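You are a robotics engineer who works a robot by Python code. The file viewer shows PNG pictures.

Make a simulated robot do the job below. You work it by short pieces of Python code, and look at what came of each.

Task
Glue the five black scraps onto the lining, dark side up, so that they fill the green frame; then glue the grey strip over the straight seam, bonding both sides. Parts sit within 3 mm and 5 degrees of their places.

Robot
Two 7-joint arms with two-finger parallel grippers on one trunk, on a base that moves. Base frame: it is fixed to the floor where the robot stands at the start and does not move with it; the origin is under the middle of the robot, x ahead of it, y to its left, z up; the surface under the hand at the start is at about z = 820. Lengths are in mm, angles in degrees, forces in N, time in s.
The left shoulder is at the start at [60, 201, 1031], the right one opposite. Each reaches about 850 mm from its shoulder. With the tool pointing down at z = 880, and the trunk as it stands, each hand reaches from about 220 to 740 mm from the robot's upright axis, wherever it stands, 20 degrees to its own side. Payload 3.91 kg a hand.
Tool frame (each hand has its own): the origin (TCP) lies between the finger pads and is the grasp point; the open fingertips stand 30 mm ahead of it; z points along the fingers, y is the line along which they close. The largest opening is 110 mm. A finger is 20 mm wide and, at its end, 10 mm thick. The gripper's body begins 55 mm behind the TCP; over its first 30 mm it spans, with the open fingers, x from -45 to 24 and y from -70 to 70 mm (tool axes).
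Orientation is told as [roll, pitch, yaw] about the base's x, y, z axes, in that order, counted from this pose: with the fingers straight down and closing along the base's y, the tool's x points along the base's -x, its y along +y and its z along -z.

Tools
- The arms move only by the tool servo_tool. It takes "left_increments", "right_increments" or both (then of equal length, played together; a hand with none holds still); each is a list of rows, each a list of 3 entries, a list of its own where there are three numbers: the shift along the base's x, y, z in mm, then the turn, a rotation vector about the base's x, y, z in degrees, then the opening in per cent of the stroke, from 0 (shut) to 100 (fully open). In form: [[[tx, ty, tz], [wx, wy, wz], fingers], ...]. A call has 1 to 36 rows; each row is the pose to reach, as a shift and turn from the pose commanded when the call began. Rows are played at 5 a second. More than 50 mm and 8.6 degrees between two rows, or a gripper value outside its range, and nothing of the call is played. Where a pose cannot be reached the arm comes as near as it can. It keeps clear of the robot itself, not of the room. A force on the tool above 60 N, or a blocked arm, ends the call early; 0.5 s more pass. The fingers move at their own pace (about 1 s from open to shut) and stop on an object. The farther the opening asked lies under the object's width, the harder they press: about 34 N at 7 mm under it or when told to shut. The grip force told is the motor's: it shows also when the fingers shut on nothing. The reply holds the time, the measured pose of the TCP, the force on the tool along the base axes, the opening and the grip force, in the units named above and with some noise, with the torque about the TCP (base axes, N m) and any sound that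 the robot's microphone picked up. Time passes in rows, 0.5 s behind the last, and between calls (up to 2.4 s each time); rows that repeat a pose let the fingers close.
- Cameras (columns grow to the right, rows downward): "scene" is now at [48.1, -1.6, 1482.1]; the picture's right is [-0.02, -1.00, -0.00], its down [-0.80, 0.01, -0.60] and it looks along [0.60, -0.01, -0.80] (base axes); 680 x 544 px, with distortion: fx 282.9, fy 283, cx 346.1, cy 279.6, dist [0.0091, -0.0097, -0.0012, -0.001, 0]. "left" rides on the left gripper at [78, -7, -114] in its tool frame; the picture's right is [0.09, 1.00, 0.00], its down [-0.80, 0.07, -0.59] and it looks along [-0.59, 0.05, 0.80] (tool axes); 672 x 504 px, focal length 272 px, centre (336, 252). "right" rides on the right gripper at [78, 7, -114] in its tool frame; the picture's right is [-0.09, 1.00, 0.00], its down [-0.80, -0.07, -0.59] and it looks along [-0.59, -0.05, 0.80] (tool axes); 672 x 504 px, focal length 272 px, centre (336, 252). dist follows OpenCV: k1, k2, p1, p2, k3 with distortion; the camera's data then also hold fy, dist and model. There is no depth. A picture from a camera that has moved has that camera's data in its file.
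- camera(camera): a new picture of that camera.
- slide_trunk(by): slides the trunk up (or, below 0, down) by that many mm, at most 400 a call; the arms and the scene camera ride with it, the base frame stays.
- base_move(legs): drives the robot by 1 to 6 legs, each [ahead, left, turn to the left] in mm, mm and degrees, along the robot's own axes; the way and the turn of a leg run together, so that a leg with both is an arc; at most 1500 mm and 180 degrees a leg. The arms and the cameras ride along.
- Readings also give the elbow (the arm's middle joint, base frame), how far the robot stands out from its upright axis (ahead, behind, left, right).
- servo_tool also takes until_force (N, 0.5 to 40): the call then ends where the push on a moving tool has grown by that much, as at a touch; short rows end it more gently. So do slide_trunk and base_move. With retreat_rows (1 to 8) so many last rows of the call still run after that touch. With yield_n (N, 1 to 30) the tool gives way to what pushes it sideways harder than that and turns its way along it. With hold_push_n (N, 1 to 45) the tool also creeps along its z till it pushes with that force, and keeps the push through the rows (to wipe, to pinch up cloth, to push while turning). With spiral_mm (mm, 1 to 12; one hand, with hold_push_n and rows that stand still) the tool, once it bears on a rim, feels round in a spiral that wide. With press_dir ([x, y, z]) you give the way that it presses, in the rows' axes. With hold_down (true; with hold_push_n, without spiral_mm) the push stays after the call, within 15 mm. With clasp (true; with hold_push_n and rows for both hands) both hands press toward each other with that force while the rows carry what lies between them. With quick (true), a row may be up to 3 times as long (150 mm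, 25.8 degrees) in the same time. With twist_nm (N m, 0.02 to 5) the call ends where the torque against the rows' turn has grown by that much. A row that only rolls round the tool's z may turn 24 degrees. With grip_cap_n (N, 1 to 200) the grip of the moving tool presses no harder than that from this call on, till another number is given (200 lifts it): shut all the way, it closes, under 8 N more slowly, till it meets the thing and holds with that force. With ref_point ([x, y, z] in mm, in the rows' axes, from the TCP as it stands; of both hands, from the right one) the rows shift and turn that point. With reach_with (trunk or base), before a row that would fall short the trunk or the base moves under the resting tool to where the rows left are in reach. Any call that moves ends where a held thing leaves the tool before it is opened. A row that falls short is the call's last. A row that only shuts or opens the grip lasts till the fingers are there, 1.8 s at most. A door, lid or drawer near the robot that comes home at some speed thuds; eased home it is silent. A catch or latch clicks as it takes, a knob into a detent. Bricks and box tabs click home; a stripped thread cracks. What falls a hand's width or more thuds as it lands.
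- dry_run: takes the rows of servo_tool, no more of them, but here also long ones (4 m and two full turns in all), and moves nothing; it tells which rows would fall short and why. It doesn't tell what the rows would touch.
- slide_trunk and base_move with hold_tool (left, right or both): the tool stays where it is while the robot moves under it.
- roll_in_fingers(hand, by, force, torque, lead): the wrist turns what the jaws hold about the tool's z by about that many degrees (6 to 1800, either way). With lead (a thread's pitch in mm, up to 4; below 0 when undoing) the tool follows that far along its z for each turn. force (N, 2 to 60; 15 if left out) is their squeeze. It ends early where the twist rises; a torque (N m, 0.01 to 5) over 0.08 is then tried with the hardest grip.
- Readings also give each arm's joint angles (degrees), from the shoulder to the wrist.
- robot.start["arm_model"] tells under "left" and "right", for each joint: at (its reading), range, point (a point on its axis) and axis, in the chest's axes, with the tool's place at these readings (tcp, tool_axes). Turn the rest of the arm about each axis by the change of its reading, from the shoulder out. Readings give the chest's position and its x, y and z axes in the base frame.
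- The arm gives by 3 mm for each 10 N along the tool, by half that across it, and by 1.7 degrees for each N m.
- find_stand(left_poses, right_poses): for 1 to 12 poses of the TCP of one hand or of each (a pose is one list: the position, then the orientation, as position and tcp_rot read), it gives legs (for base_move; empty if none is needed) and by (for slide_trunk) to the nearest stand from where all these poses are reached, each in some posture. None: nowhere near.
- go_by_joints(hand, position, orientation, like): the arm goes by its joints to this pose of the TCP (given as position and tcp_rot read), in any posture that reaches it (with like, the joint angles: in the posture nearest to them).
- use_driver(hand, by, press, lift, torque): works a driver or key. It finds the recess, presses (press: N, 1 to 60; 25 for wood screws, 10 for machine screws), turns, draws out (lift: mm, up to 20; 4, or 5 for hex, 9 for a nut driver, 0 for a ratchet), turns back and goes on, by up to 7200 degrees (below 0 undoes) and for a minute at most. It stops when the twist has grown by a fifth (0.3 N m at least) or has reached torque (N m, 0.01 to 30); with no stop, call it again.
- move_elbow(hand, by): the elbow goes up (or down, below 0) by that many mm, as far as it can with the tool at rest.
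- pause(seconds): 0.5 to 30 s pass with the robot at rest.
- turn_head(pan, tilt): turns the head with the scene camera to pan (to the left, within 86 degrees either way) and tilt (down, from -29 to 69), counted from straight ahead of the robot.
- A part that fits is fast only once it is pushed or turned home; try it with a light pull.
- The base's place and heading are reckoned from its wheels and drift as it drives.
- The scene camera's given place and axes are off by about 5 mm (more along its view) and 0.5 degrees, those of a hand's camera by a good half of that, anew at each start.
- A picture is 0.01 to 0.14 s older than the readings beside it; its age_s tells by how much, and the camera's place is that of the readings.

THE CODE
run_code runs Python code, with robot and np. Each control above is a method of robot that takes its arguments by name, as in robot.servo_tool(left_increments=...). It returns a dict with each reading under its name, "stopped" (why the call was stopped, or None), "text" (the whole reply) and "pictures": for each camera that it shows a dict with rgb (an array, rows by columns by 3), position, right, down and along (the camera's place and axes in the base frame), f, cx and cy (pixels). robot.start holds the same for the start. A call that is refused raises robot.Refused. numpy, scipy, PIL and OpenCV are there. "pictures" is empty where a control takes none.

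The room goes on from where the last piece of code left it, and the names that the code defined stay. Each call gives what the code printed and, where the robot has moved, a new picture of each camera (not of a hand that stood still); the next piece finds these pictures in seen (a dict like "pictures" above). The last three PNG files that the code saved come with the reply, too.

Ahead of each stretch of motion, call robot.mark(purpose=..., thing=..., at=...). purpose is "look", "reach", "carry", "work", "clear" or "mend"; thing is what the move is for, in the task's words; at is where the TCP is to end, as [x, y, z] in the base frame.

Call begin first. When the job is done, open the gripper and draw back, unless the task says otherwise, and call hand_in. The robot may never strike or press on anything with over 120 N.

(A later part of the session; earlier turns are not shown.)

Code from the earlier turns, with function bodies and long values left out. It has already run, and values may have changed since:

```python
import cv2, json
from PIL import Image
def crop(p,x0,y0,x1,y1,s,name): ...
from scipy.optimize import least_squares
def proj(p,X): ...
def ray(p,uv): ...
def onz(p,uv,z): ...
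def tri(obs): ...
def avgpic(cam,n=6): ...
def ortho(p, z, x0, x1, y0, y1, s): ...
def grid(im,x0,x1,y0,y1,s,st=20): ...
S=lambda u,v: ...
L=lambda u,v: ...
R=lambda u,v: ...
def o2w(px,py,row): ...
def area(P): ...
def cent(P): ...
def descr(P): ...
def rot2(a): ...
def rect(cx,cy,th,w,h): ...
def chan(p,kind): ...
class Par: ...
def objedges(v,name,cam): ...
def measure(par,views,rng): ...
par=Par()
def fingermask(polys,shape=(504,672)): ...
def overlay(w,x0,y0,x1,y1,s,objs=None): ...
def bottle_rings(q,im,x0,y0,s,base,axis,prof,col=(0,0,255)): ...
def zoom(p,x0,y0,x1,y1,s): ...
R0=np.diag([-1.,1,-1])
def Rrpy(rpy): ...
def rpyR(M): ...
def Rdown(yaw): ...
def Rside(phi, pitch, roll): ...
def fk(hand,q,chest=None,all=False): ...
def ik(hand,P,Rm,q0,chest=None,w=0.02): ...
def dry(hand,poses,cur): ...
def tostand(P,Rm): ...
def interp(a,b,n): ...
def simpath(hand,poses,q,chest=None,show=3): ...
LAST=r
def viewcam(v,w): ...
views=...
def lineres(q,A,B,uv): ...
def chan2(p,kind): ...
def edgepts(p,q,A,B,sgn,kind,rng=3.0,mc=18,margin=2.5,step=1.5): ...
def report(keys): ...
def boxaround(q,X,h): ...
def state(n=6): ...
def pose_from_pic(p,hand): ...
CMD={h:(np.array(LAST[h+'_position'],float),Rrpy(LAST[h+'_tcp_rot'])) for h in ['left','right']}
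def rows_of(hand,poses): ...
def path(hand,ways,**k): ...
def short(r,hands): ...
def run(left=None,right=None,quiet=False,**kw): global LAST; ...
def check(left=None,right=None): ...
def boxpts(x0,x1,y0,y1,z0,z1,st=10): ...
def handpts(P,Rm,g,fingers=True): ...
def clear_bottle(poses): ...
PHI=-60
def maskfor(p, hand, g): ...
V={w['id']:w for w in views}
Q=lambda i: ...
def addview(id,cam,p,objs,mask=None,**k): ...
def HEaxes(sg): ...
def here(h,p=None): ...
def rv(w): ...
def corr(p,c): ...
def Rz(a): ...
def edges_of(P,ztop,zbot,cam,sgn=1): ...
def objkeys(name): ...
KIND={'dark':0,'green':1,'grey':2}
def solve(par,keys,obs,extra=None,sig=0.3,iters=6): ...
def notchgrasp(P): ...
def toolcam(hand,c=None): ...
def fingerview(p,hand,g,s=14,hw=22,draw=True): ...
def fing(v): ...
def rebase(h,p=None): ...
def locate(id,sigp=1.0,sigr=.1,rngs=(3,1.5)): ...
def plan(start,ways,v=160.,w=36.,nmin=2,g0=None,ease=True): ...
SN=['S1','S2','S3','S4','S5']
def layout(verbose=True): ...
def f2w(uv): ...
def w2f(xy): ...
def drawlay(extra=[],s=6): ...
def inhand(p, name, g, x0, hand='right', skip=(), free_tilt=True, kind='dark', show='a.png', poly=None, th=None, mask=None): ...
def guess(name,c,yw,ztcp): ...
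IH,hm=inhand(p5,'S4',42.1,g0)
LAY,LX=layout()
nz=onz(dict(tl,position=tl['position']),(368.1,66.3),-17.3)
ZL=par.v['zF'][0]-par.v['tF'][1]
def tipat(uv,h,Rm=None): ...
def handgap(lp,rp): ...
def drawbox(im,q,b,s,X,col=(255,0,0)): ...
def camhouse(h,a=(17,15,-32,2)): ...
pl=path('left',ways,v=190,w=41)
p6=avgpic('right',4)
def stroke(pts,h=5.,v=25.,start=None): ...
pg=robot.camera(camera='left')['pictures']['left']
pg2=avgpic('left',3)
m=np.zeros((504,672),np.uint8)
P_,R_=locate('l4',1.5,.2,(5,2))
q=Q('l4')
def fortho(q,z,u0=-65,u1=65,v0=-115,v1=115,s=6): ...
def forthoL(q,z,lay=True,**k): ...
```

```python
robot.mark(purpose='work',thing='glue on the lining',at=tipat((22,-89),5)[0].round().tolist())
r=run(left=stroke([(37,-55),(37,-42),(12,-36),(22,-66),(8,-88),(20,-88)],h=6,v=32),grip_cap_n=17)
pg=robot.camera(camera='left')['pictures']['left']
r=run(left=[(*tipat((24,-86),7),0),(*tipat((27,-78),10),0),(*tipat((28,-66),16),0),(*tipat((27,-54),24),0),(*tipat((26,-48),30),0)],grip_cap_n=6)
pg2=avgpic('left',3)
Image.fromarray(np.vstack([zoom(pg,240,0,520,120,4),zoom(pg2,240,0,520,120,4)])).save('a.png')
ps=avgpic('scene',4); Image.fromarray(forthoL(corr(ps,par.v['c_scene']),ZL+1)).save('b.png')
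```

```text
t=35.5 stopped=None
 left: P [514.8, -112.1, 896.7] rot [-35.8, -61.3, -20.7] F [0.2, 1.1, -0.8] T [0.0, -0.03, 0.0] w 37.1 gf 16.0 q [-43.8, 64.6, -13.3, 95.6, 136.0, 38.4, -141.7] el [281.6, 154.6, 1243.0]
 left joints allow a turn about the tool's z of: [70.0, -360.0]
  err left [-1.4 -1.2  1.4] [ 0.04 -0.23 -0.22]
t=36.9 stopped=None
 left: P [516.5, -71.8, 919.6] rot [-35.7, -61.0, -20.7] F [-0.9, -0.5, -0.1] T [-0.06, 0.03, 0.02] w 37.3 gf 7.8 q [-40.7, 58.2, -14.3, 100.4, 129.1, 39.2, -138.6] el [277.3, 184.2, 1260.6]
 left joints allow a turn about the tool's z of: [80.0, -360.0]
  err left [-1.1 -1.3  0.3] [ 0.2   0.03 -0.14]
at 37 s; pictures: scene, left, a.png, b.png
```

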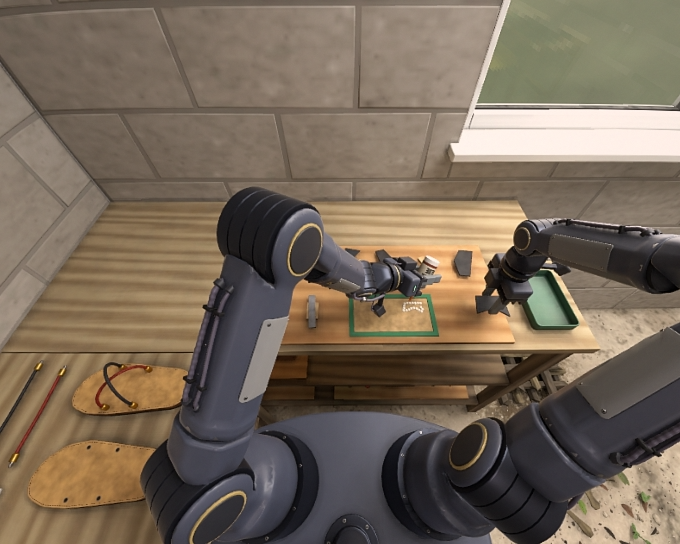

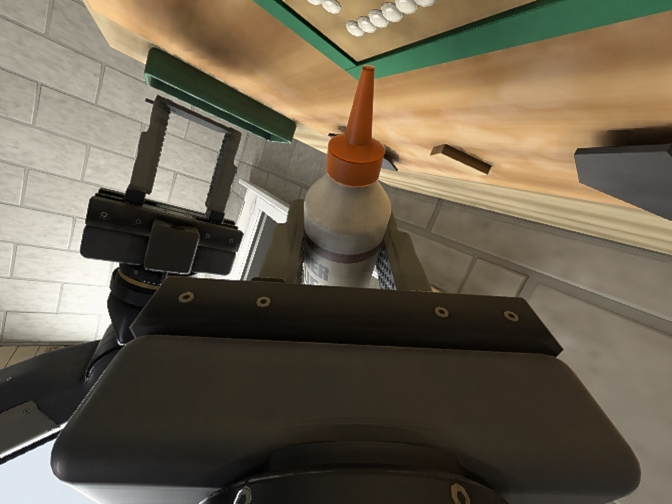

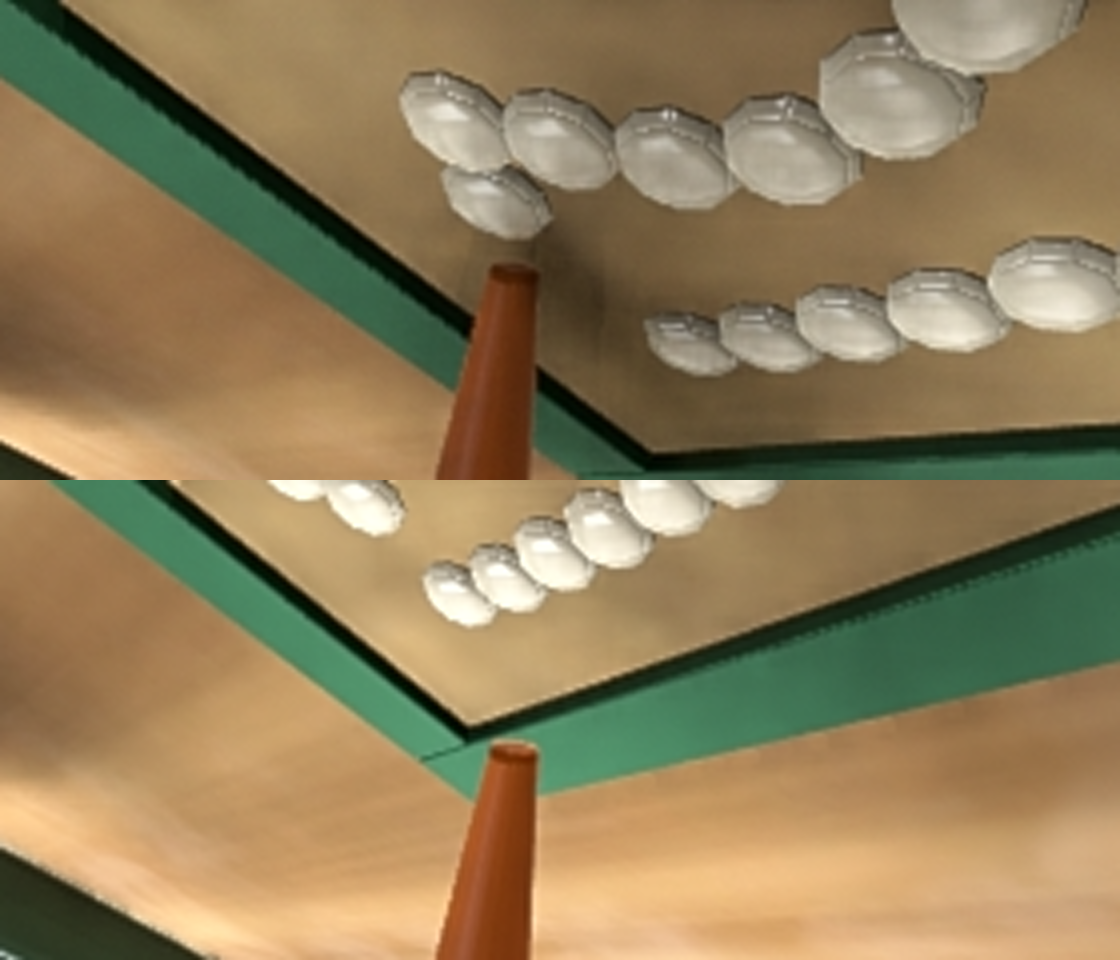

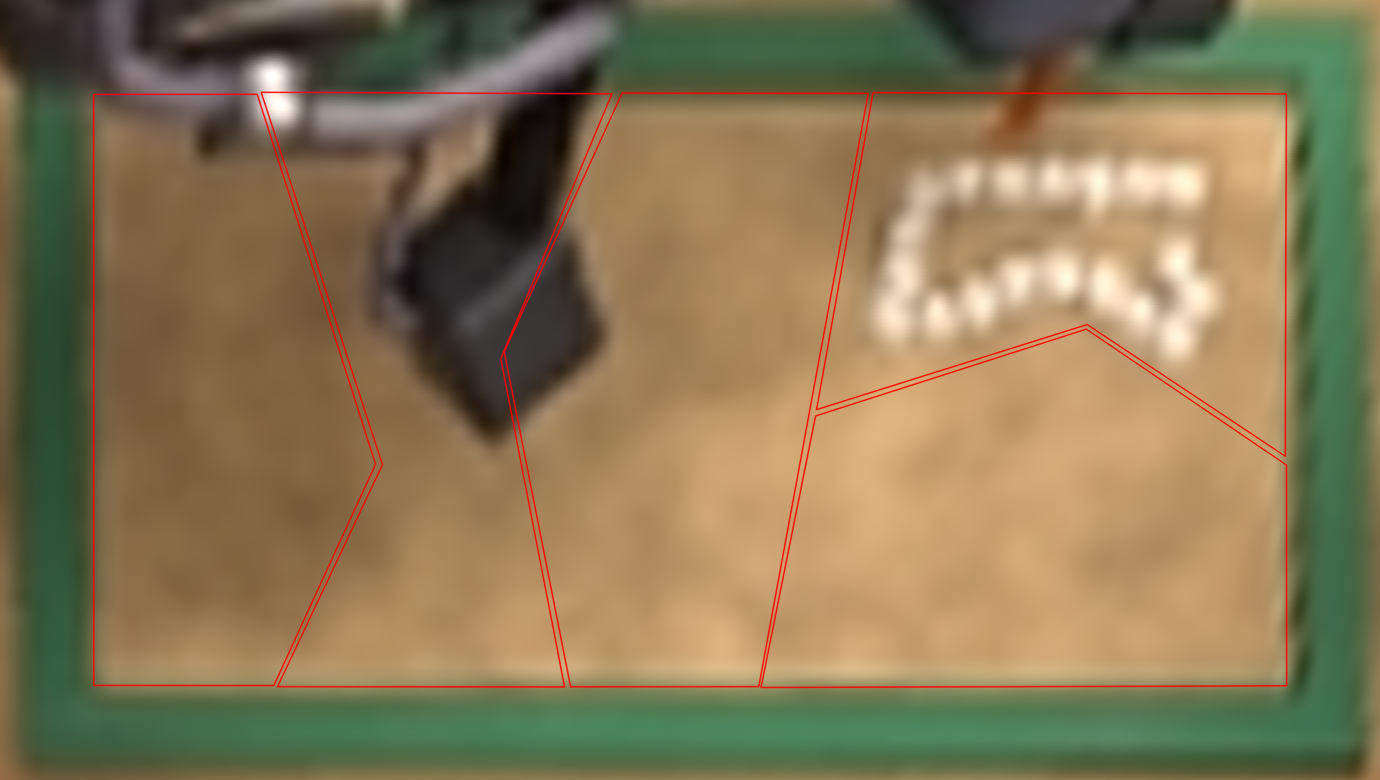

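```python
PARK=(np.array([410,310,975.]),Rside(PHI,16,85))
pl=path('left',[tipat((15,40),75,Rside(PHI,21,135)),PARK],v=200,w=40)
print(min(handpts(P_,R_,34)[:,2].min() for P_,R_,g in pl),handgap([PARK],[(np.array([588,240,866.]),Rdown(116.5)),(np.array([560,170,900.]),Rdown(110))]))
def placepose(name,ih,ztop,duv=(0,0),dth=0):
    # TCP pose that puts the held part's top face at ztop over its place
    i=SN.index(name); th=LX[i][2]+par.v['F'][2]+dth; yaw=(th-ih[2]+180)%360-180
    cw=f2w(LX[i][:2]+duv); return np.r_[cw-rot2(yaw)@ih[:2],ztop-ih[3]],Rdown(yaw)
IH,hm=inhand(p6,'S4',42.1,IH[:4],show=None)
Pp,Rp=placepose('S4',IH,ZL+3); print(Pp,rpyR(Rp))
check(left=pl)
robot.mark(purpose='clear',thing='glue bottle',at=PARK[0].tolist())
r=run(left=pl)
robot.mark(purpose='carry',thing='black scrap (notched corner piece)',at=Pp.round().tolist())
r=run(right=path('right',[(Pp+[0,-25,28],Rp),(Pp+[0,0,9],Rp,None,90)],v=170))
```

```text
877.7337752034805 78.79227435790222
in hand S4 [ -1.11   3.02 -32.05 -27.61   0.68  -0.12] sd [0.11 0.08 0.14 0.23 0.53 0.2 ] {0: (60, 0.01), 1: (30, -0.04), 2: (45, 0.01), 3: (5, -1.01), 4: (38, -0.05)}
[478.65 -58.55 861.04] [ 0.    0.   96.98]
left 13 rows; max step 41.2 7.4
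every row is in reach
t=40.5 stopped=None
 left: P [408.7, 309.5, 975.5] rot [-74.0, 4.9, 31.5] F [0.5, -0.6, -0.3] T [-0.01, 0.02, -0.03] w 37.3 gf 8.1 q [8.2, 26.3, -25.8, 118.4, 72.4, 74.3, -56.1] el [178.2, 415.3, 1308.7]
 left joints allow a turn about the tool's z of: [120.0, -230.0]
  err left [-1.3 -0.5  0.5] [-0.1   0.05  0.12]
t=42.5 stopped=None
 right: P [478.4, -57.1, 870.5] rot [0.1, -0.4, 97.0] F [0.2, 0.1, -0.5] T [0.02, -0.01, 0.01] w 42.1 gf 6.2 q [12.4, 36.7, 22.8, 106.3, -44.4, 51.2, -51.2] el [305.7, -235.1, 1271.3]
 right joints allow a turn about the tool's z of: [310.0, -130.0]
  err right [-0.3  1.4  0.5] [0.38 0.15 0.02]
at 43 s; pictures: scene, right, left
```

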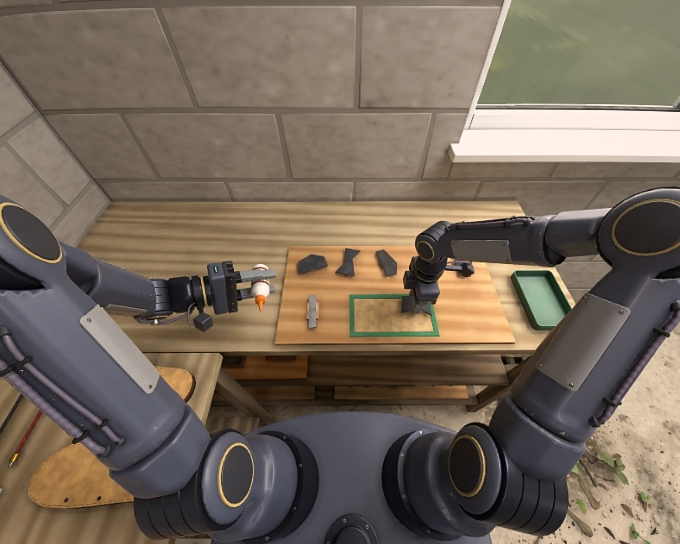

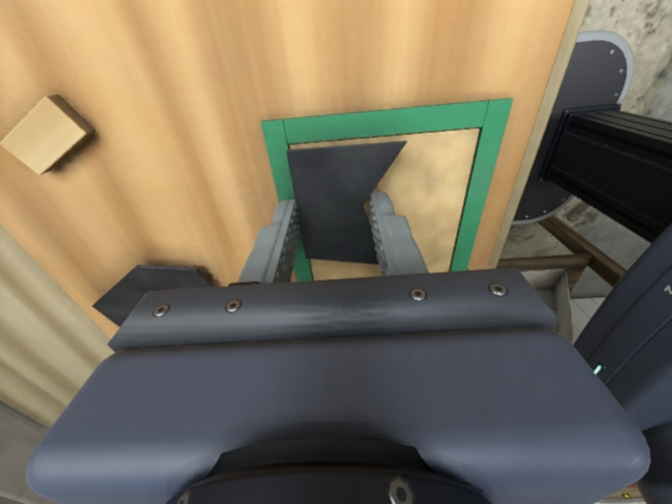

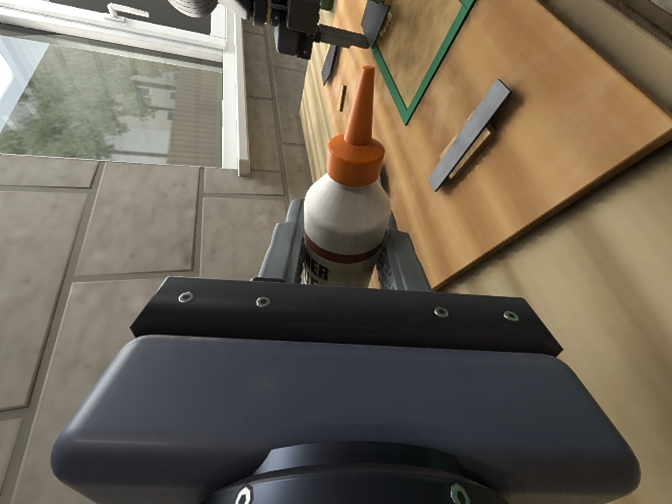

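```python
p=avgpic('right',4); here('right',p)
IH,hm=inhand(p,'S4',42.1,IH[:4],show=None)
addview('r7','right',p,['Fo','Fi'],hm); P_,R_=locate('r7',.7,.08)
def heldpose(P_,R_,ih):
    M=R_@R0; c3=P_+M@np.array([ih[0],ih[1],ih[3]]); Mo=M@rv([ih[4],ih[5],0])@Rz(ih[2])
    return w2f(c3[:2]),np.degrees(np.arctan2(Mo[1,0],Mo[0,0]))-par.v['F'][2],c3[2],Mo[:2,2]*57.3
print(heldpose(P_,R_,IH),LX[3])
Image.fromarray(overlay(V['r7'],240,80,530,290,5)).save('a.png')
```

```text
right at [478.08 -57.97 869.58] [ 0.07 -0.35 96.96] minus cmd [-0.58  0.58 -0.47] [ 0.34  0.12 -0.02]
in hand S4 [ -2.2    2.25 -32.   -24.74   1.12   2.12] sd [0.36 0.14 0.43 0.94 1.01 0.72] {0: (57, -0.0), 2: (44, 0.01), 3: (5, -0.02), 4: (38, 0.02)}
r7 (0.14, 183) d [-1.69 -0.58 -1.03 -0.   -0.05 -0.03] TCP by picture [479.93 -59.   870.05] [ 0.01 -0.35 96.95] tips [479.9  -58.81 840.05]
(array([ 27.03, -65.02]), np.float64(58.47950146810169), np.float64(845.303867960486), array([0.92, 1.89])) [ 25.03 -63.49  58.46]
at 43 s; pictures: a.png
```

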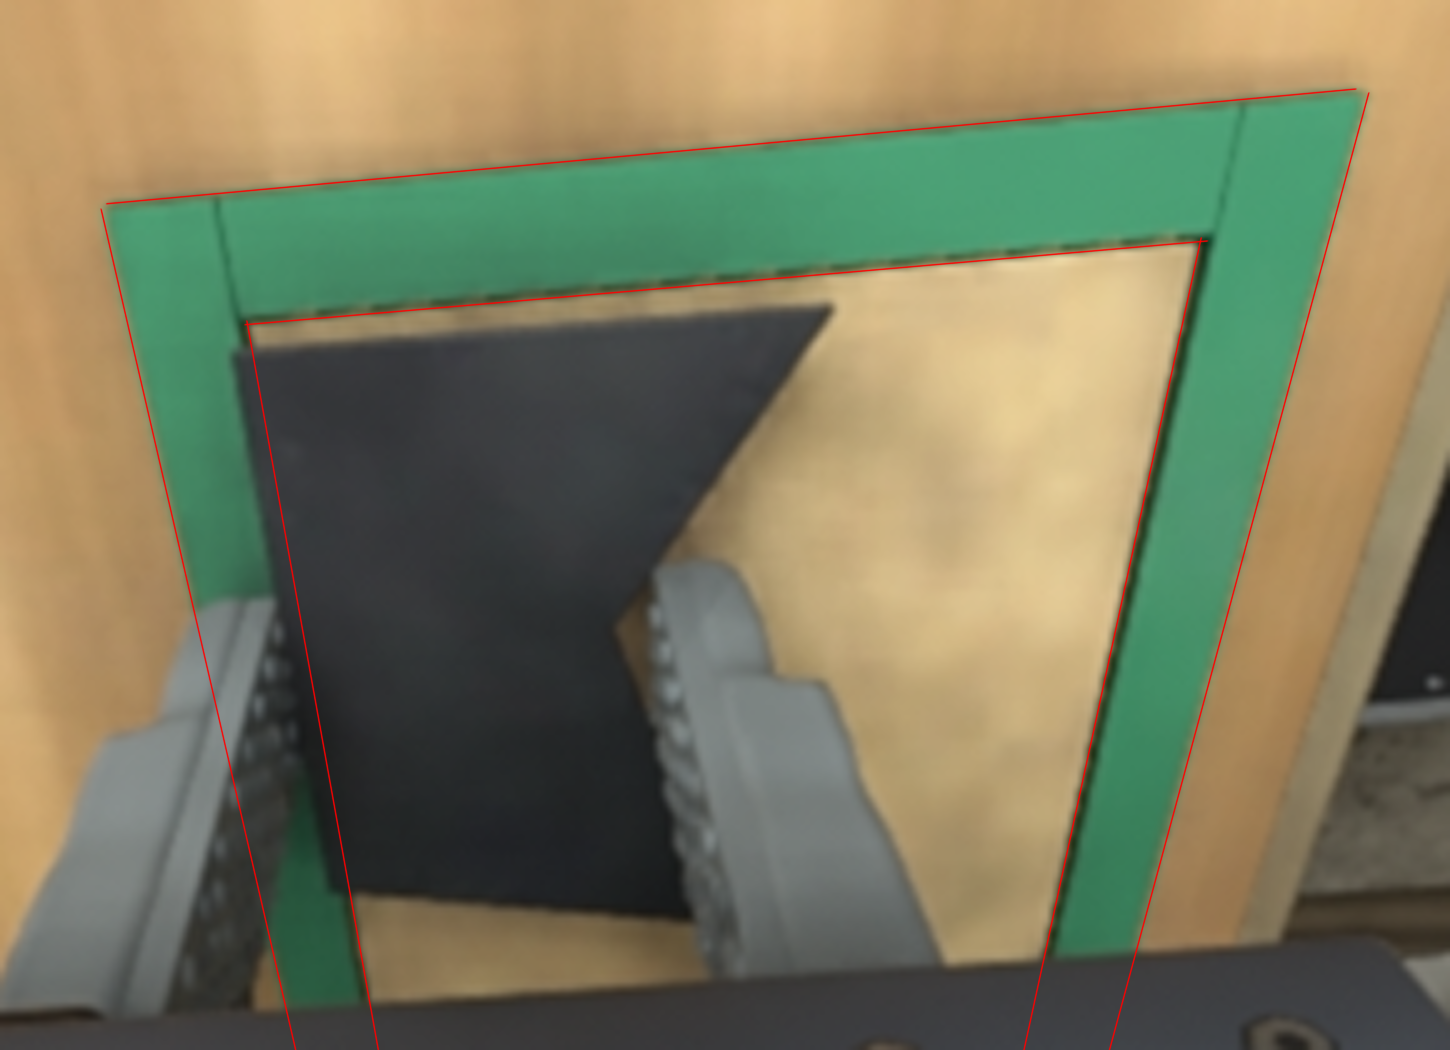

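```python
IH,hm=inhand(p6,'S4',42.1,[-1.1,3,-32,-27.6],show=None)
print(heldpose(P_,R_,IH),LX[3])
CMD['right']=(P_,R_)
Pp,Rp=placepose('S4',IH,ZL+3); Pp[2]=862.0
r=run(right=[(Pp+[0,0,5.5],Rp,0),(Pp+[0,0,2.5],Rp,0),(Pp+[0,0,.8],Rp,0),(Pp,Rp,0)])
p=avgpic('right',4); here('right',p)
addview('r8','right',p,['Fo','Fi'],hm); P_,R_=locate('r8',.7,.08); print(heldpose(P_,R_,IH),LX[3])
Image.fromarray(overlay(V['r8'],240,80,530,290,5)).save('a.png')
```

```text
in hand S4 [ -1.11   3.02 -32.05 -27.62   0.68  -0.12] sd [0.11 0.08 0.14 0.23 0.53 0.2 ] {0: (60, 0.01), 1: (30, -0.04), 2: (45, 0.01), 3: (5, -1.01), 4: (38, -0.05)}
(array([ 26.24, -63.91]), np.float64(58.42923804125989), np.float64(842.4316629983491), array([ 0.74, -0.39])) [ 25.03 -63.49  58.46]
t=43.4 stopped=None
 right: P [477.9, -57.4, 866.0] rot [-0.1, 0.2, 97.0] F [-0.9, -1.8, 8.2] T [0.03, -0.17, -0.06] w 42.1 gf 6.2 q [11.8, 37.4, 22.1, 106.6, -45.4, 50.5, -50.1] el [309.0, -232.2, 1269.5]
 right joints allow a turn about the tool's z of: [310.0, -140.0]
  err right [-0.8  1.1  4. ] [-0.19 -0.12  0.02]
right at [477.   -57.97 864.58] [-0.05  0.17 96.92] minus cmd [-1.65  0.58  2.58] [-0.16 -0.07 -0.06]
r8 (0.12, 153) d [-1.81 -0.23 -0.65 -0.02 -0.06 -0.04] TCP by picture [478.97 -58.45 864.99] [-0.12  0.16 96.91] tips [479.04 -58.52 834.99]
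(array([ 25.41, -63.5 ]), np.float64(58.389307164257886), np.float64(837.3749187206099), array([0.55, 0.1 ])) [ 25.03 -63.49  58.46]
at 43 s; pictures: scene, right, a.png
```

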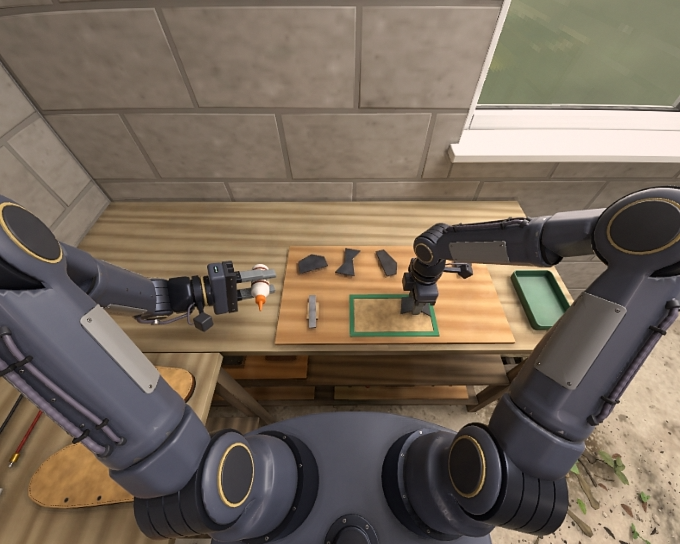

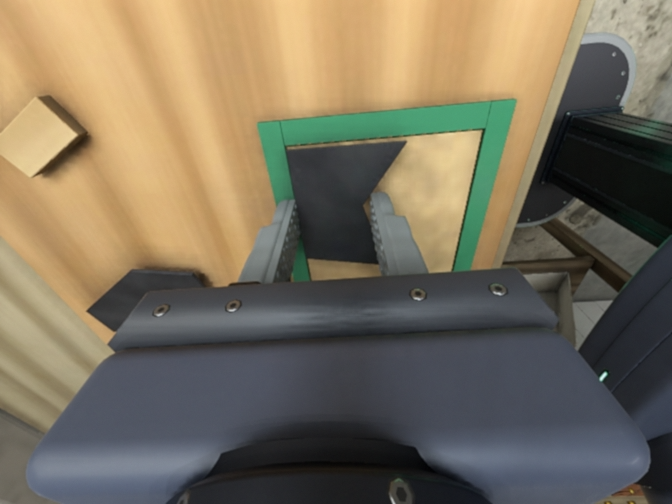

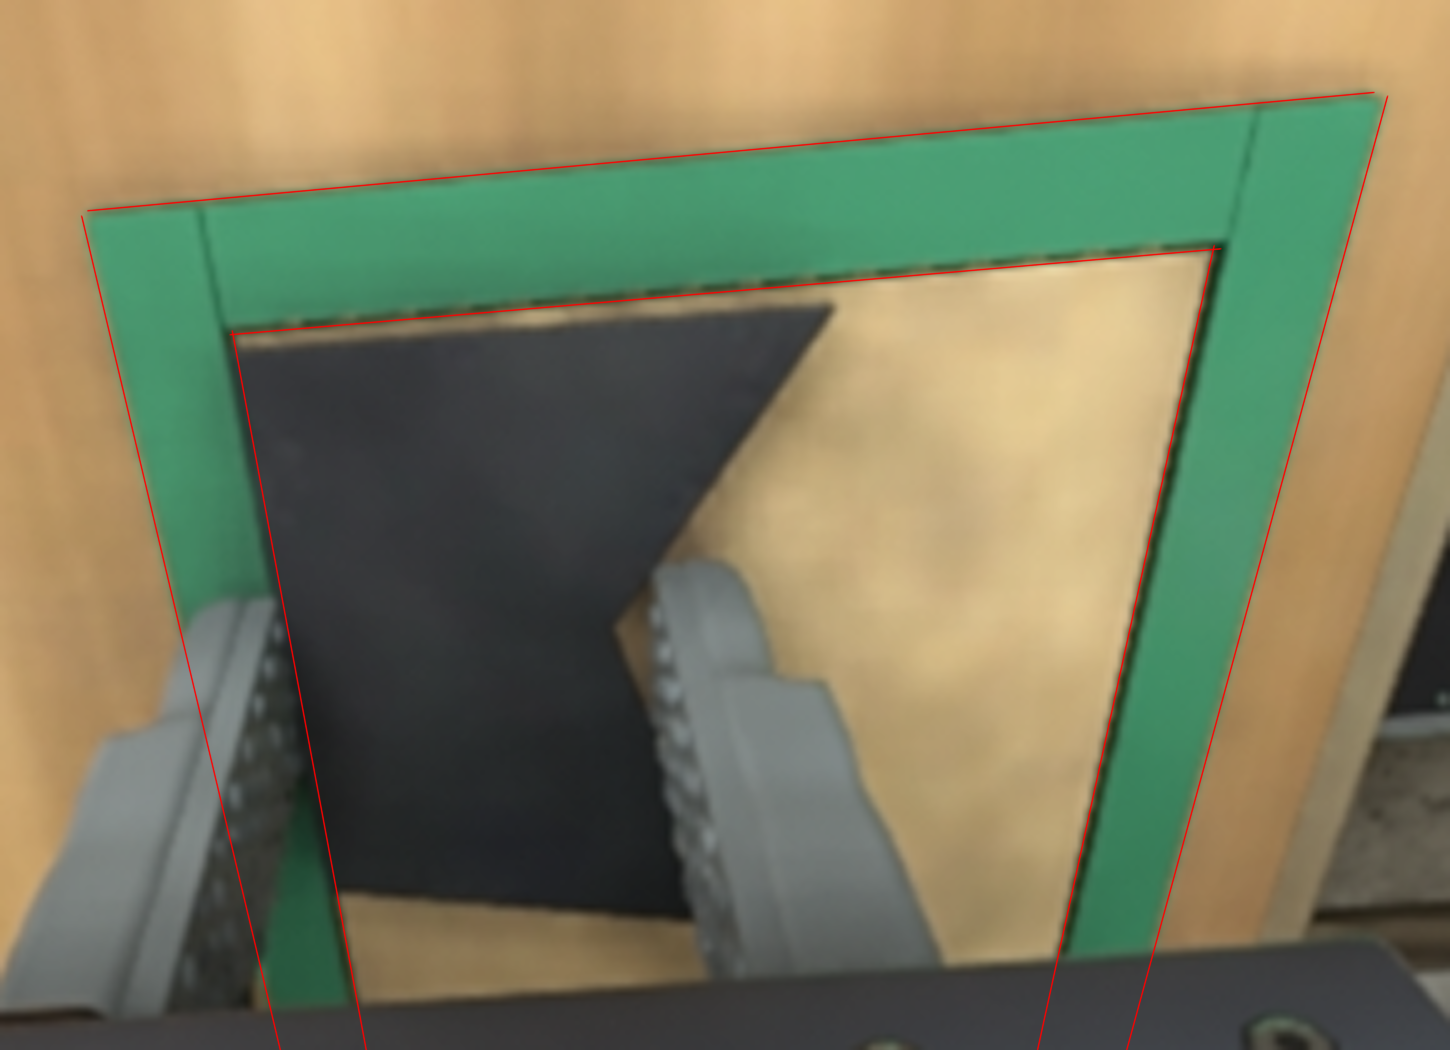

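```python
import copy
sv=copy.deepcopy(par.v)
for w in views:
    if w['cam']!='scene': par.pri['d_'+w['id']]=(np.zeros(6),np.array([.7]*3+[.08]*3))
for sel,name in [([w for w in views if w['cam']=='right'],'right only'),([w for w in views if w['cam']=='left' and w['id']!='l4'],'left only'),([w for w in views if w['id']!='l4'],'all')]:
    par.v=copy.deepcopy(sv); keys=list(par.v); obs=measure(par,sel,1.5); print(name,solve(par,keys,obs,fing)); report(['c_right','c_left','F','zF','tF','zS','fw']); print(par.v['d_r7'],par.v['d_r8'])
par.v=sv
pl_=avgpic('left',4); Image.fromarray(zoom(pl_,330,0,430,70,14)).save('a.png')
Image.fromarray(zoom(p,250,170,410,270,9)).save('b.png')
```

```text
right only (0.09, 4812)
c_right [ 1.59  1.45  1.02 -0.17 -0.13  0.15] [0.26 0.23 0.52 0.07 0.08 0.09]
c_left [0. 0. 0. 0. 0. 0.] [3.  3.  3.  0.3 0.3 0.3]
F [442.86   0.92   6.47 101.   201.29  12.8 ] [0.37 0.43 0.11 0.22 0.38 0.11]
zF [831.09] [0.67]
tF [1.69 1.39] [0.3  0.16]
zS [838.77   3.69] [0.68 0.25]
fw [9.48 0.25 0.25] [0.12 0.27 0.3 ]
[-1.02 -0.49 -0.43  0.01 -0.03 -0.02] [-1.13 -0.14 -0.05 -0.01 -0.04 -0.01]
left only (0.114, 3156)
c_right [ 1.19  1.71  1.61 -0.06  0.02  0.12] [0.84 0.81 0.61 0.29 0.27 0.12]
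c_left [-4.23  0.37 -0.74  0.07  0.21  0.17] [0.87 0.65 1.79 0.07 0.07 0.12]
F [444.55  -0.5    6.56 101.2  201.32  12.37] [0.96 0.73 0.11 0.44 0.73 0.3 ]
zF [831.72] [1.26]
tF [2.43 1.48] [0.24 0.27]
zS [839.34   2.6 ] [1.19 0.24]
fw [9.44 0.05 0.21] [0.12 0.29 0.3 ]
[0. 0. 0. 0. 0. 0.] [0. 0. 0. 0. 0. 0.]
all (0.113, 9080)
c_right [ 1.65  1.46  0.59 -0.19 -0.16  0.17] [0.19 0.2  0.48 0.05 0.05 0.05]
c_left [-3.82  0.55 -1.72  0.05  0.25  0.2 ] [0.49 0.49 0.7  0.05 0.05 0.06]
F [443.11   0.34   6.46 100.9  200.92  12.56] [0.32 0.26 0.06 0.15 0.25 0.07]
zF [832.27] [0.44]
tF [2.35 1.53] [0.16 0.12]
zS [839.86   2.95] [0.45 0.12]
fw [9.5  0.4  0.28] [0.12 0.26 0.3 ]
[-1.11 -0.41 -0.65 -0.   -0.03 -0.02] [-1.23 -0.06 -0.29 -0.02 -0.04 -0.02]
at 43 s; pictures: a.png, b.png
```

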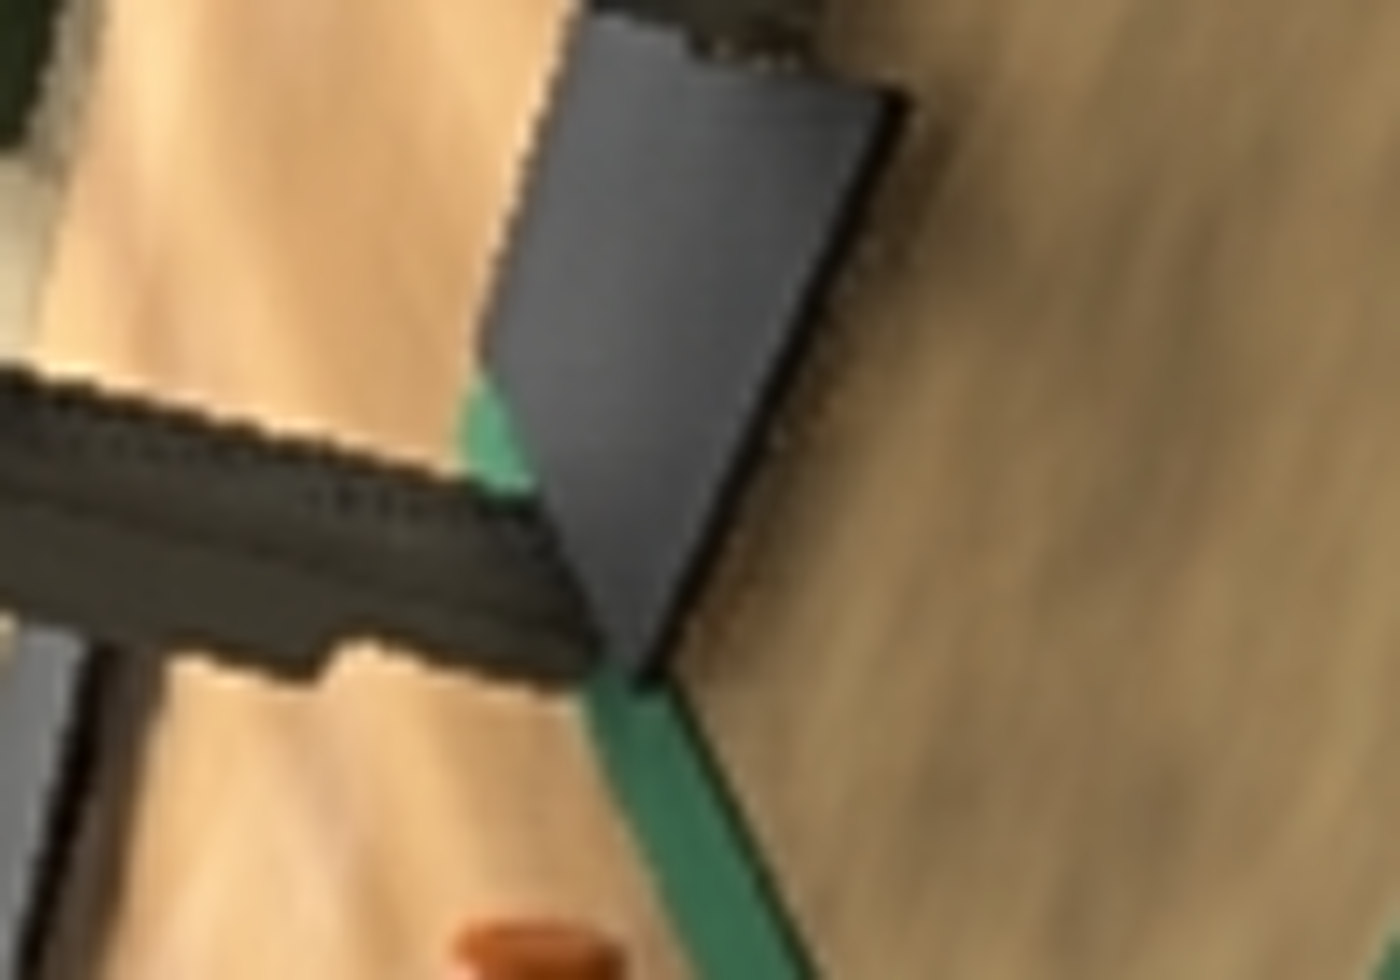

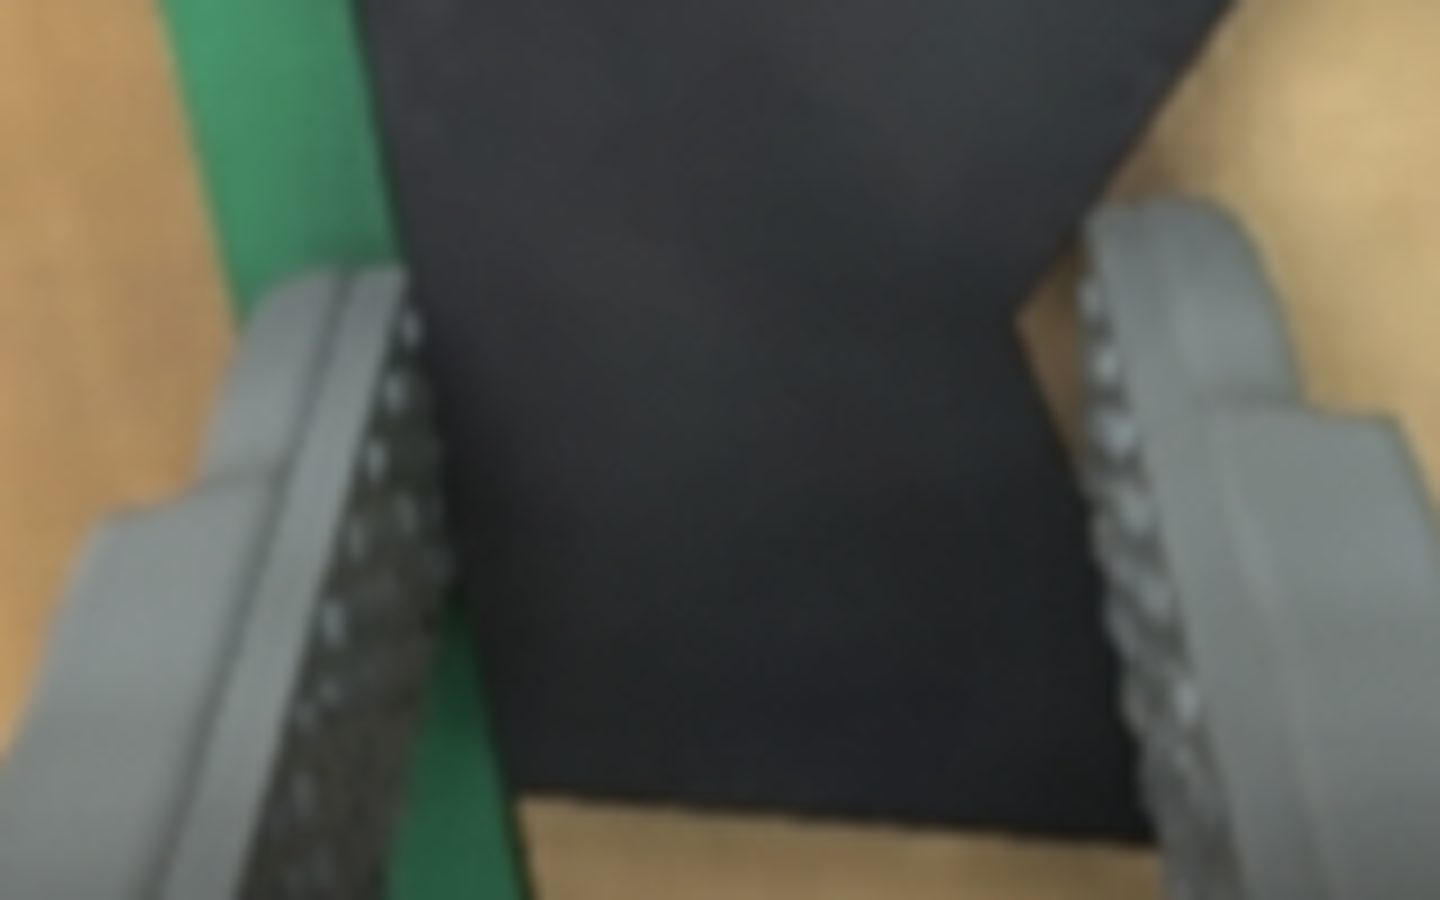

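```python
print(LAST['text'])
r=robot.pause(seconds=0.5); print(short(r,['right']))
p=avgpic('right',4); here('right',p)
addview('r9','right',p,['Fo','Fi'],hm); P_,R_=locate('r9',.7,.08); print(heldpose(P_,R_,IH),LX[3])
```

```text
clock: 43.4
left_position: [409.8, 310.2, 975.2]
left_tcp_rot: [-74.0, 4.9, 31.5]
left_contact_force: [-0.9, -0.2, -1.0]
left_wrist_torque: [0.0, -0.01, 0.01]
left_grip_width: 37.3
left_finger_force: 7.6
left_joint angles: [7.0, 26.7, -27.4, 118.3, 72.8, 75.0, -56.4]
left_elbow: [180.2, 411.0, 1307.6]
right_position: [477.9, -57.4, 866.0]
right_tcp_rot: [-0.1, 0.2, 97.0]
right_contact_force: [-0.9, -1.8, 8.2]
right_wrist_torque: [0.03, -0.17, -0.06]
right_grip_width: 42.1
right_finger_force: 6.2
right_joint angles: [11.8, 37.4, 22.1, 106.6, -45.4, 50.5, -50.1]
right_elbow: [309.0, -232.2, 1269.5]
right joints allow a turn about the tool's z of: [310.0, -140.0]
trunk travel left (down, up): [-475.0, 115.0]
robot x, y, heading: [15.2, 70.4, 7.2]
stands out: [504.0, 287.0, 431.0, 407.0]
chest position: [11.5, 67.3, 1031.4]
chest axes: [[0.9925, 0.1223, -0.0014], [-0.1223, 0.9925, -0.0002], [0.0014, 0.0004, 1.0]]
head pan, tilt: [-1.1, 53.3]
t=43.9 stopped=None
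 right: P [477.8, -57.4, 865.9] rot [-0.1, 0.2, 97.0] F [-1.3, -2.1, 7.5] T [0.06, -0.14, -0.04] w 41.9 gf 6.7 q [11.8, 37.3, 22.1, 106.7, -45.4, 50.4, -50.1] el [309.0, -232.2, 1269.5]
right at [476.97 -57.9  864.52] [-0.13  0.15 96.91] minus cmd [-1.68  0.64  2.52] [-0.13 -0.15 -0.07]
r9 (0.112, 152) d [-1.81 -0.31 -0.63 -0.01 -0.06 -0.05] TCP by picture [478.94 -58.45 864.86] [-0.2   0.14 96.91] tips [479.05 -58.51 834.86]
(array([ 25.42, -63.49]), np.float64(58.38600787482993), np.float64(837.2400696520604), array([0.47, 0.08])) [ 25.03 -63.49  58.46]
at 44 s; pictures: scene
```

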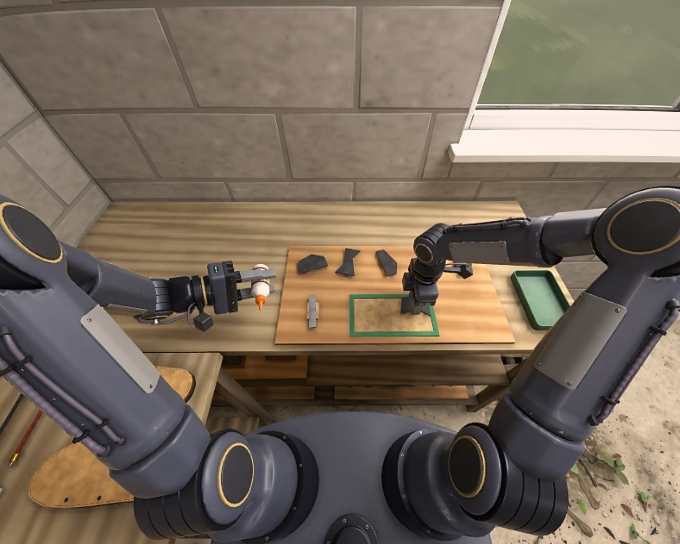

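```python
Pc=CMD['right'][0].copy(); Rp=CMD['right'][1]; Pu=Pc+[-.2,0,2.6]
robot.mark(purpose='carry',thing='black scrap (notched corner piece)',at=Pu.round().tolist())
r=run(right=[(Pu,Rp,0),(Pu,Rp,46),(Pu,Rp,46),(Pu+[0,0,3],Rp,46),(Pu+[0,0,8],Rp,46),(Pu+[0,0,11],Rp,46)])
p=avgpic('right',4); here('right',p)
Image.fromarray(zoom(p,240,80,530,290,5)).save('a.png')
```

```text
t=45.8 stopped=None
 right: P [475.8, -56.4, 876.2] rot [-0.1, 0.2, 97.0] F [0.0, -0.2, 0.1] T [-0.01, -0.01, 0.03] w 51.1 gf 0.0 q [11.8, 35.9, 22.9, 106.5, -44.2, 51.9, -50.9] el [301.5, -234.2, 1276.0]
 right joints allow a turn about the tool's z of: [310.0, -130.0]
  err right [-2.7  2.1  0.6] [-0.19 -0.12  0.02]
right at [478.33 -55.55 876.29] [-0.2   0.02 96.94] minus cmd [-0.12  3.    0.69] [-0.   -0.2  -0.04]
at 46 s; pictures: scene, right, a.png
```

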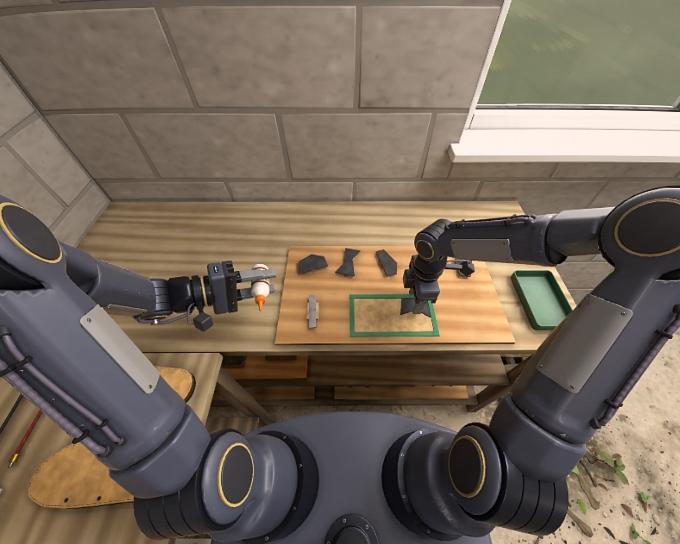

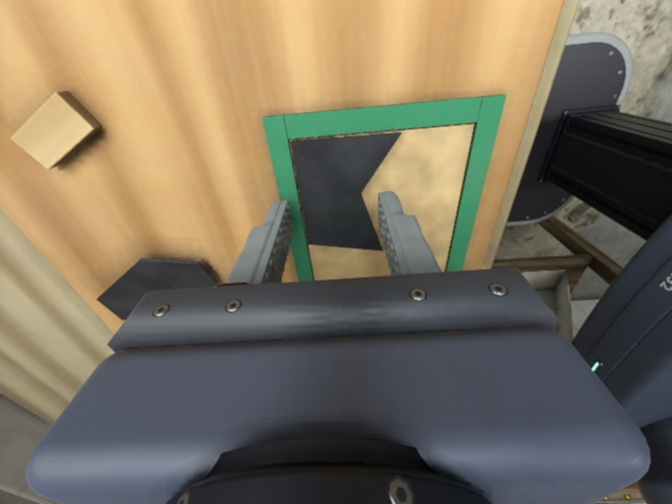

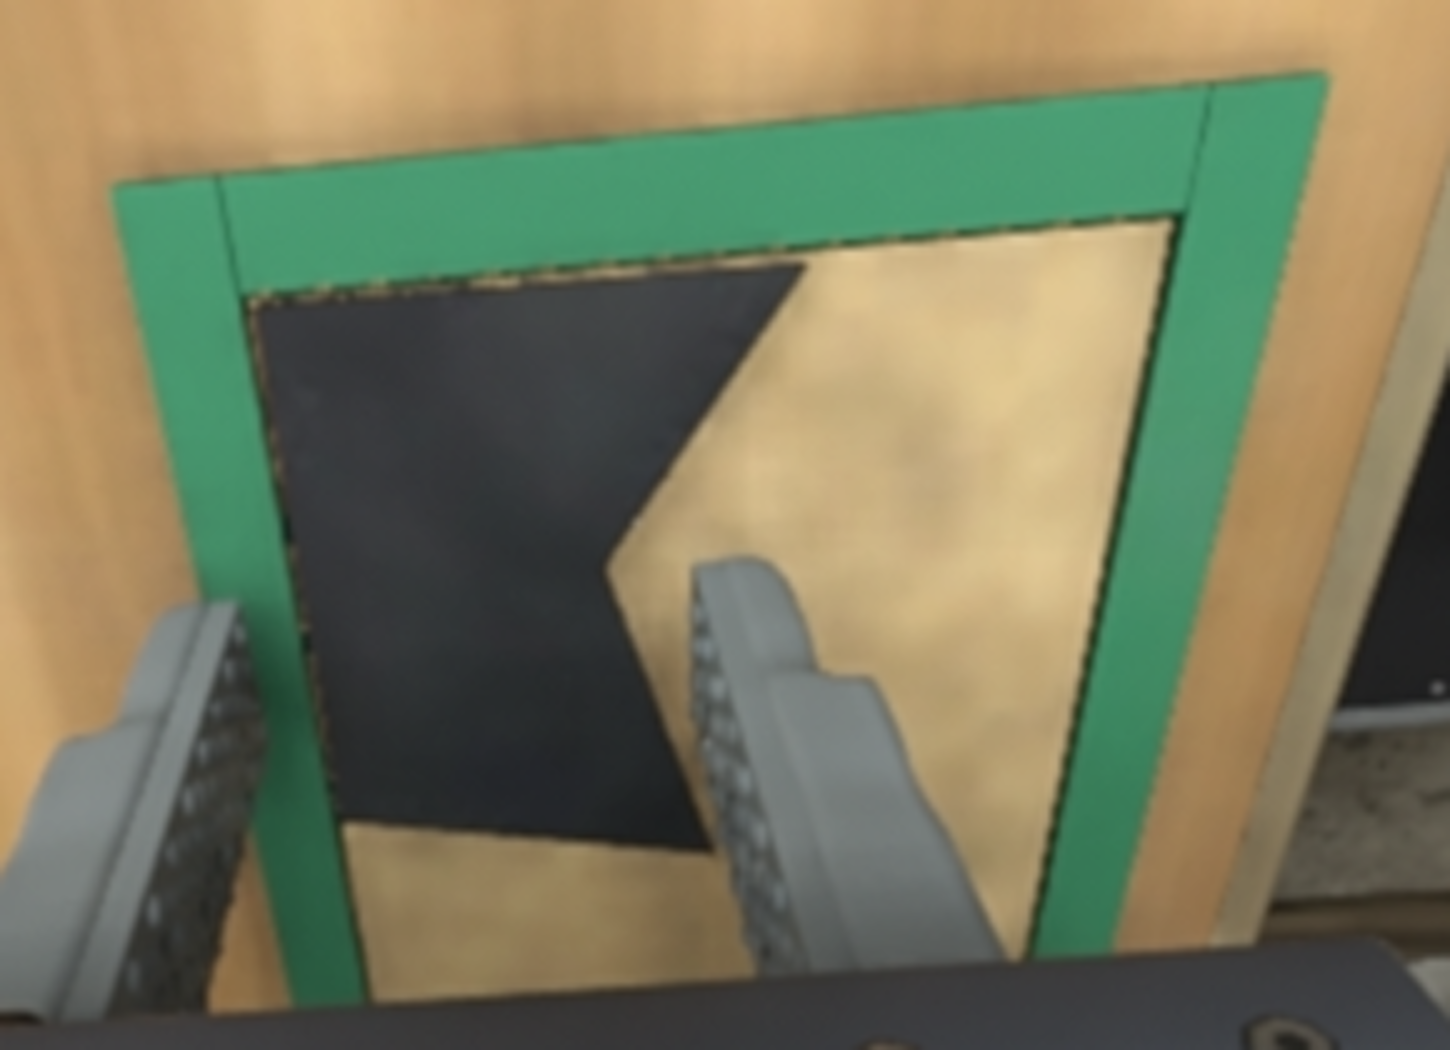

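```python
PLACED={}
def placed(id,name,skip=(),x0=None,z=None,poly=None,kind='dark',th=None,mask=None):
    w=V[id]; q=viewcam(par.v,w); p=w['p']; loc=poly if poly is not None else par.v[name]-cent(par.v[name]); th=th or par.v['zS'][1]; z=z or ZL+th; m=w['fmask'] if mask is None else mask
    x=np.array(LX[SN.index(name)] if x0 is None else x0,float); bias=par.v['b_'+w['cam']][KIND[kind]]
    E=lambda x:edges_of(f2w(loc@rot2(x[2]).T+x[:2]),z,z-th,q['position'])
    for rng in (4,2):
        ob=[]
        for i,(A,B) in enumerate(E(x)):
            if i in skip: continue
            uv=edgepts(p,q,A,B,1,kind,rng)
            if len(uv): uv=uv[m[uv[:,1].round().astype(int),uv[:,0].round().astype(int)]==0]
            if len(uv)>2: ob.append((i,uv))
        xp=x.copy()
        s=least_squares(lambda x:np.concatenate([(lineres(q,*E(x)[i],uv)-bias)/.25*np.sqrt(min(1,6/len(uv))) for i,uv in ob]+[(x-xp)/5]),x,loss='cauchy'); x=s.x
    print('placed',name,x,'off',x-LX[SN.index(name)] if name in SN else '',{i:(len(uv),round(float(np.median(lineres(q,*E(x)[i],uv)-bias)),2)) for i,uv in ob}); return x
def frameview(id,p,g,extra=None,skip=None):
    fm=maskfor(p,'right',g); m=fm if extra is None else np.maximum(fm,extra)
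    addview(id,'right',p,['Fo','Fi'],m,fmask=fm,skip=skip or []); return locate(id,1.0,.08)
P_,R_=frameview('r10',p,51.1,skip=[('Fi',0),('Fi',1)])
PLACED['S4']=placed('r10','S4',skip=(0,1))
def press(uv,yaw,ztouch,f=15,hold=2.0,g=8,name=''):
    Pz=lambda z:np.r_[f2w(uv),z]; Rp=Rdown(yaw); zc=CMD['right'][0][2]
    robot.mark(purpose='work',thing=name,at=Pz(ztouch).round().tolist())
    r=run(right=[(Pz(zc),Rp,g),(Pz(zc-.3*(zc-ztouch)),Rp,g),(Pz(zc-.7*(zc-ztouch)),Rp,g),(Pz(ztouch),Rp,g)])
    r=run(right=[(Pz(ztouch),Rp,g)]*int(hold*5),hold_push_n=f); return r
CMD['right']=(P_,R_)
r=press((27,-63.5),97,866.3,name='black scrap (notched corner piece)',hold=3.0)
p=avgpic('right',4); here('right',p)
```

```text
r10 (0.081, 73) d [-0.41 -0.06  0.14 -0.   -0.   -0.02] TCP by picture [478.75 -55.5  876.15] [-0.21  0.02 96.96] tips [478.87 -55.5  846.15]
placed S4 [ 25.93 -61.18  57.68] off [ 0.9   2.31 -0.77] {2: (49, -0.04), 3: (25, -0.06), 4: (47, 0.02)}
t=47.0 stopped=None
 right: P [476.7, -62.1, 865.6] rot [0.4, 0.2, 97.0] F [0.0, -0.6, 2.3] T [0.03, -0.04, -0.01] w 36.2 gf 0.0 q [12.4, 36.9, 22.2, 106.5, -44.7, 51.1, -51.2] el [309.3, -235.1, 1269.7]
 right joints allow a turn about the tool's z of: [310.0, -130.0]
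  err right [-1.  -2.3 -0.7] [-0.25  0.37 -0.  ]
t=50.7 stopped=None
 right: P [477.5, -60.7, 866.6] rot [0.0, 0.0, 97.1] F [0.0, -0.5, 16.5] T [-0.01, -0.01, 0.02] w 11.7 gf 1.5 q [12.4, 37.0, 22.1, 106.7, -45.0, 50.5, -51.3] el [306.4, -231.2, 1268.1]
 right joints allow a turn about the tool's z of: [310.0, -130.0]
  err right [-0.2 -0.9  0.3] [0.  0.  0.1]
right at [478.02 -60.13 867.15] [-0.07 -0.11 97.1 ] minus cmd [0.52 0.57 0.55] [ 0.11 -0.05  0.  ]
at 51 s; pictures: scene, right
```

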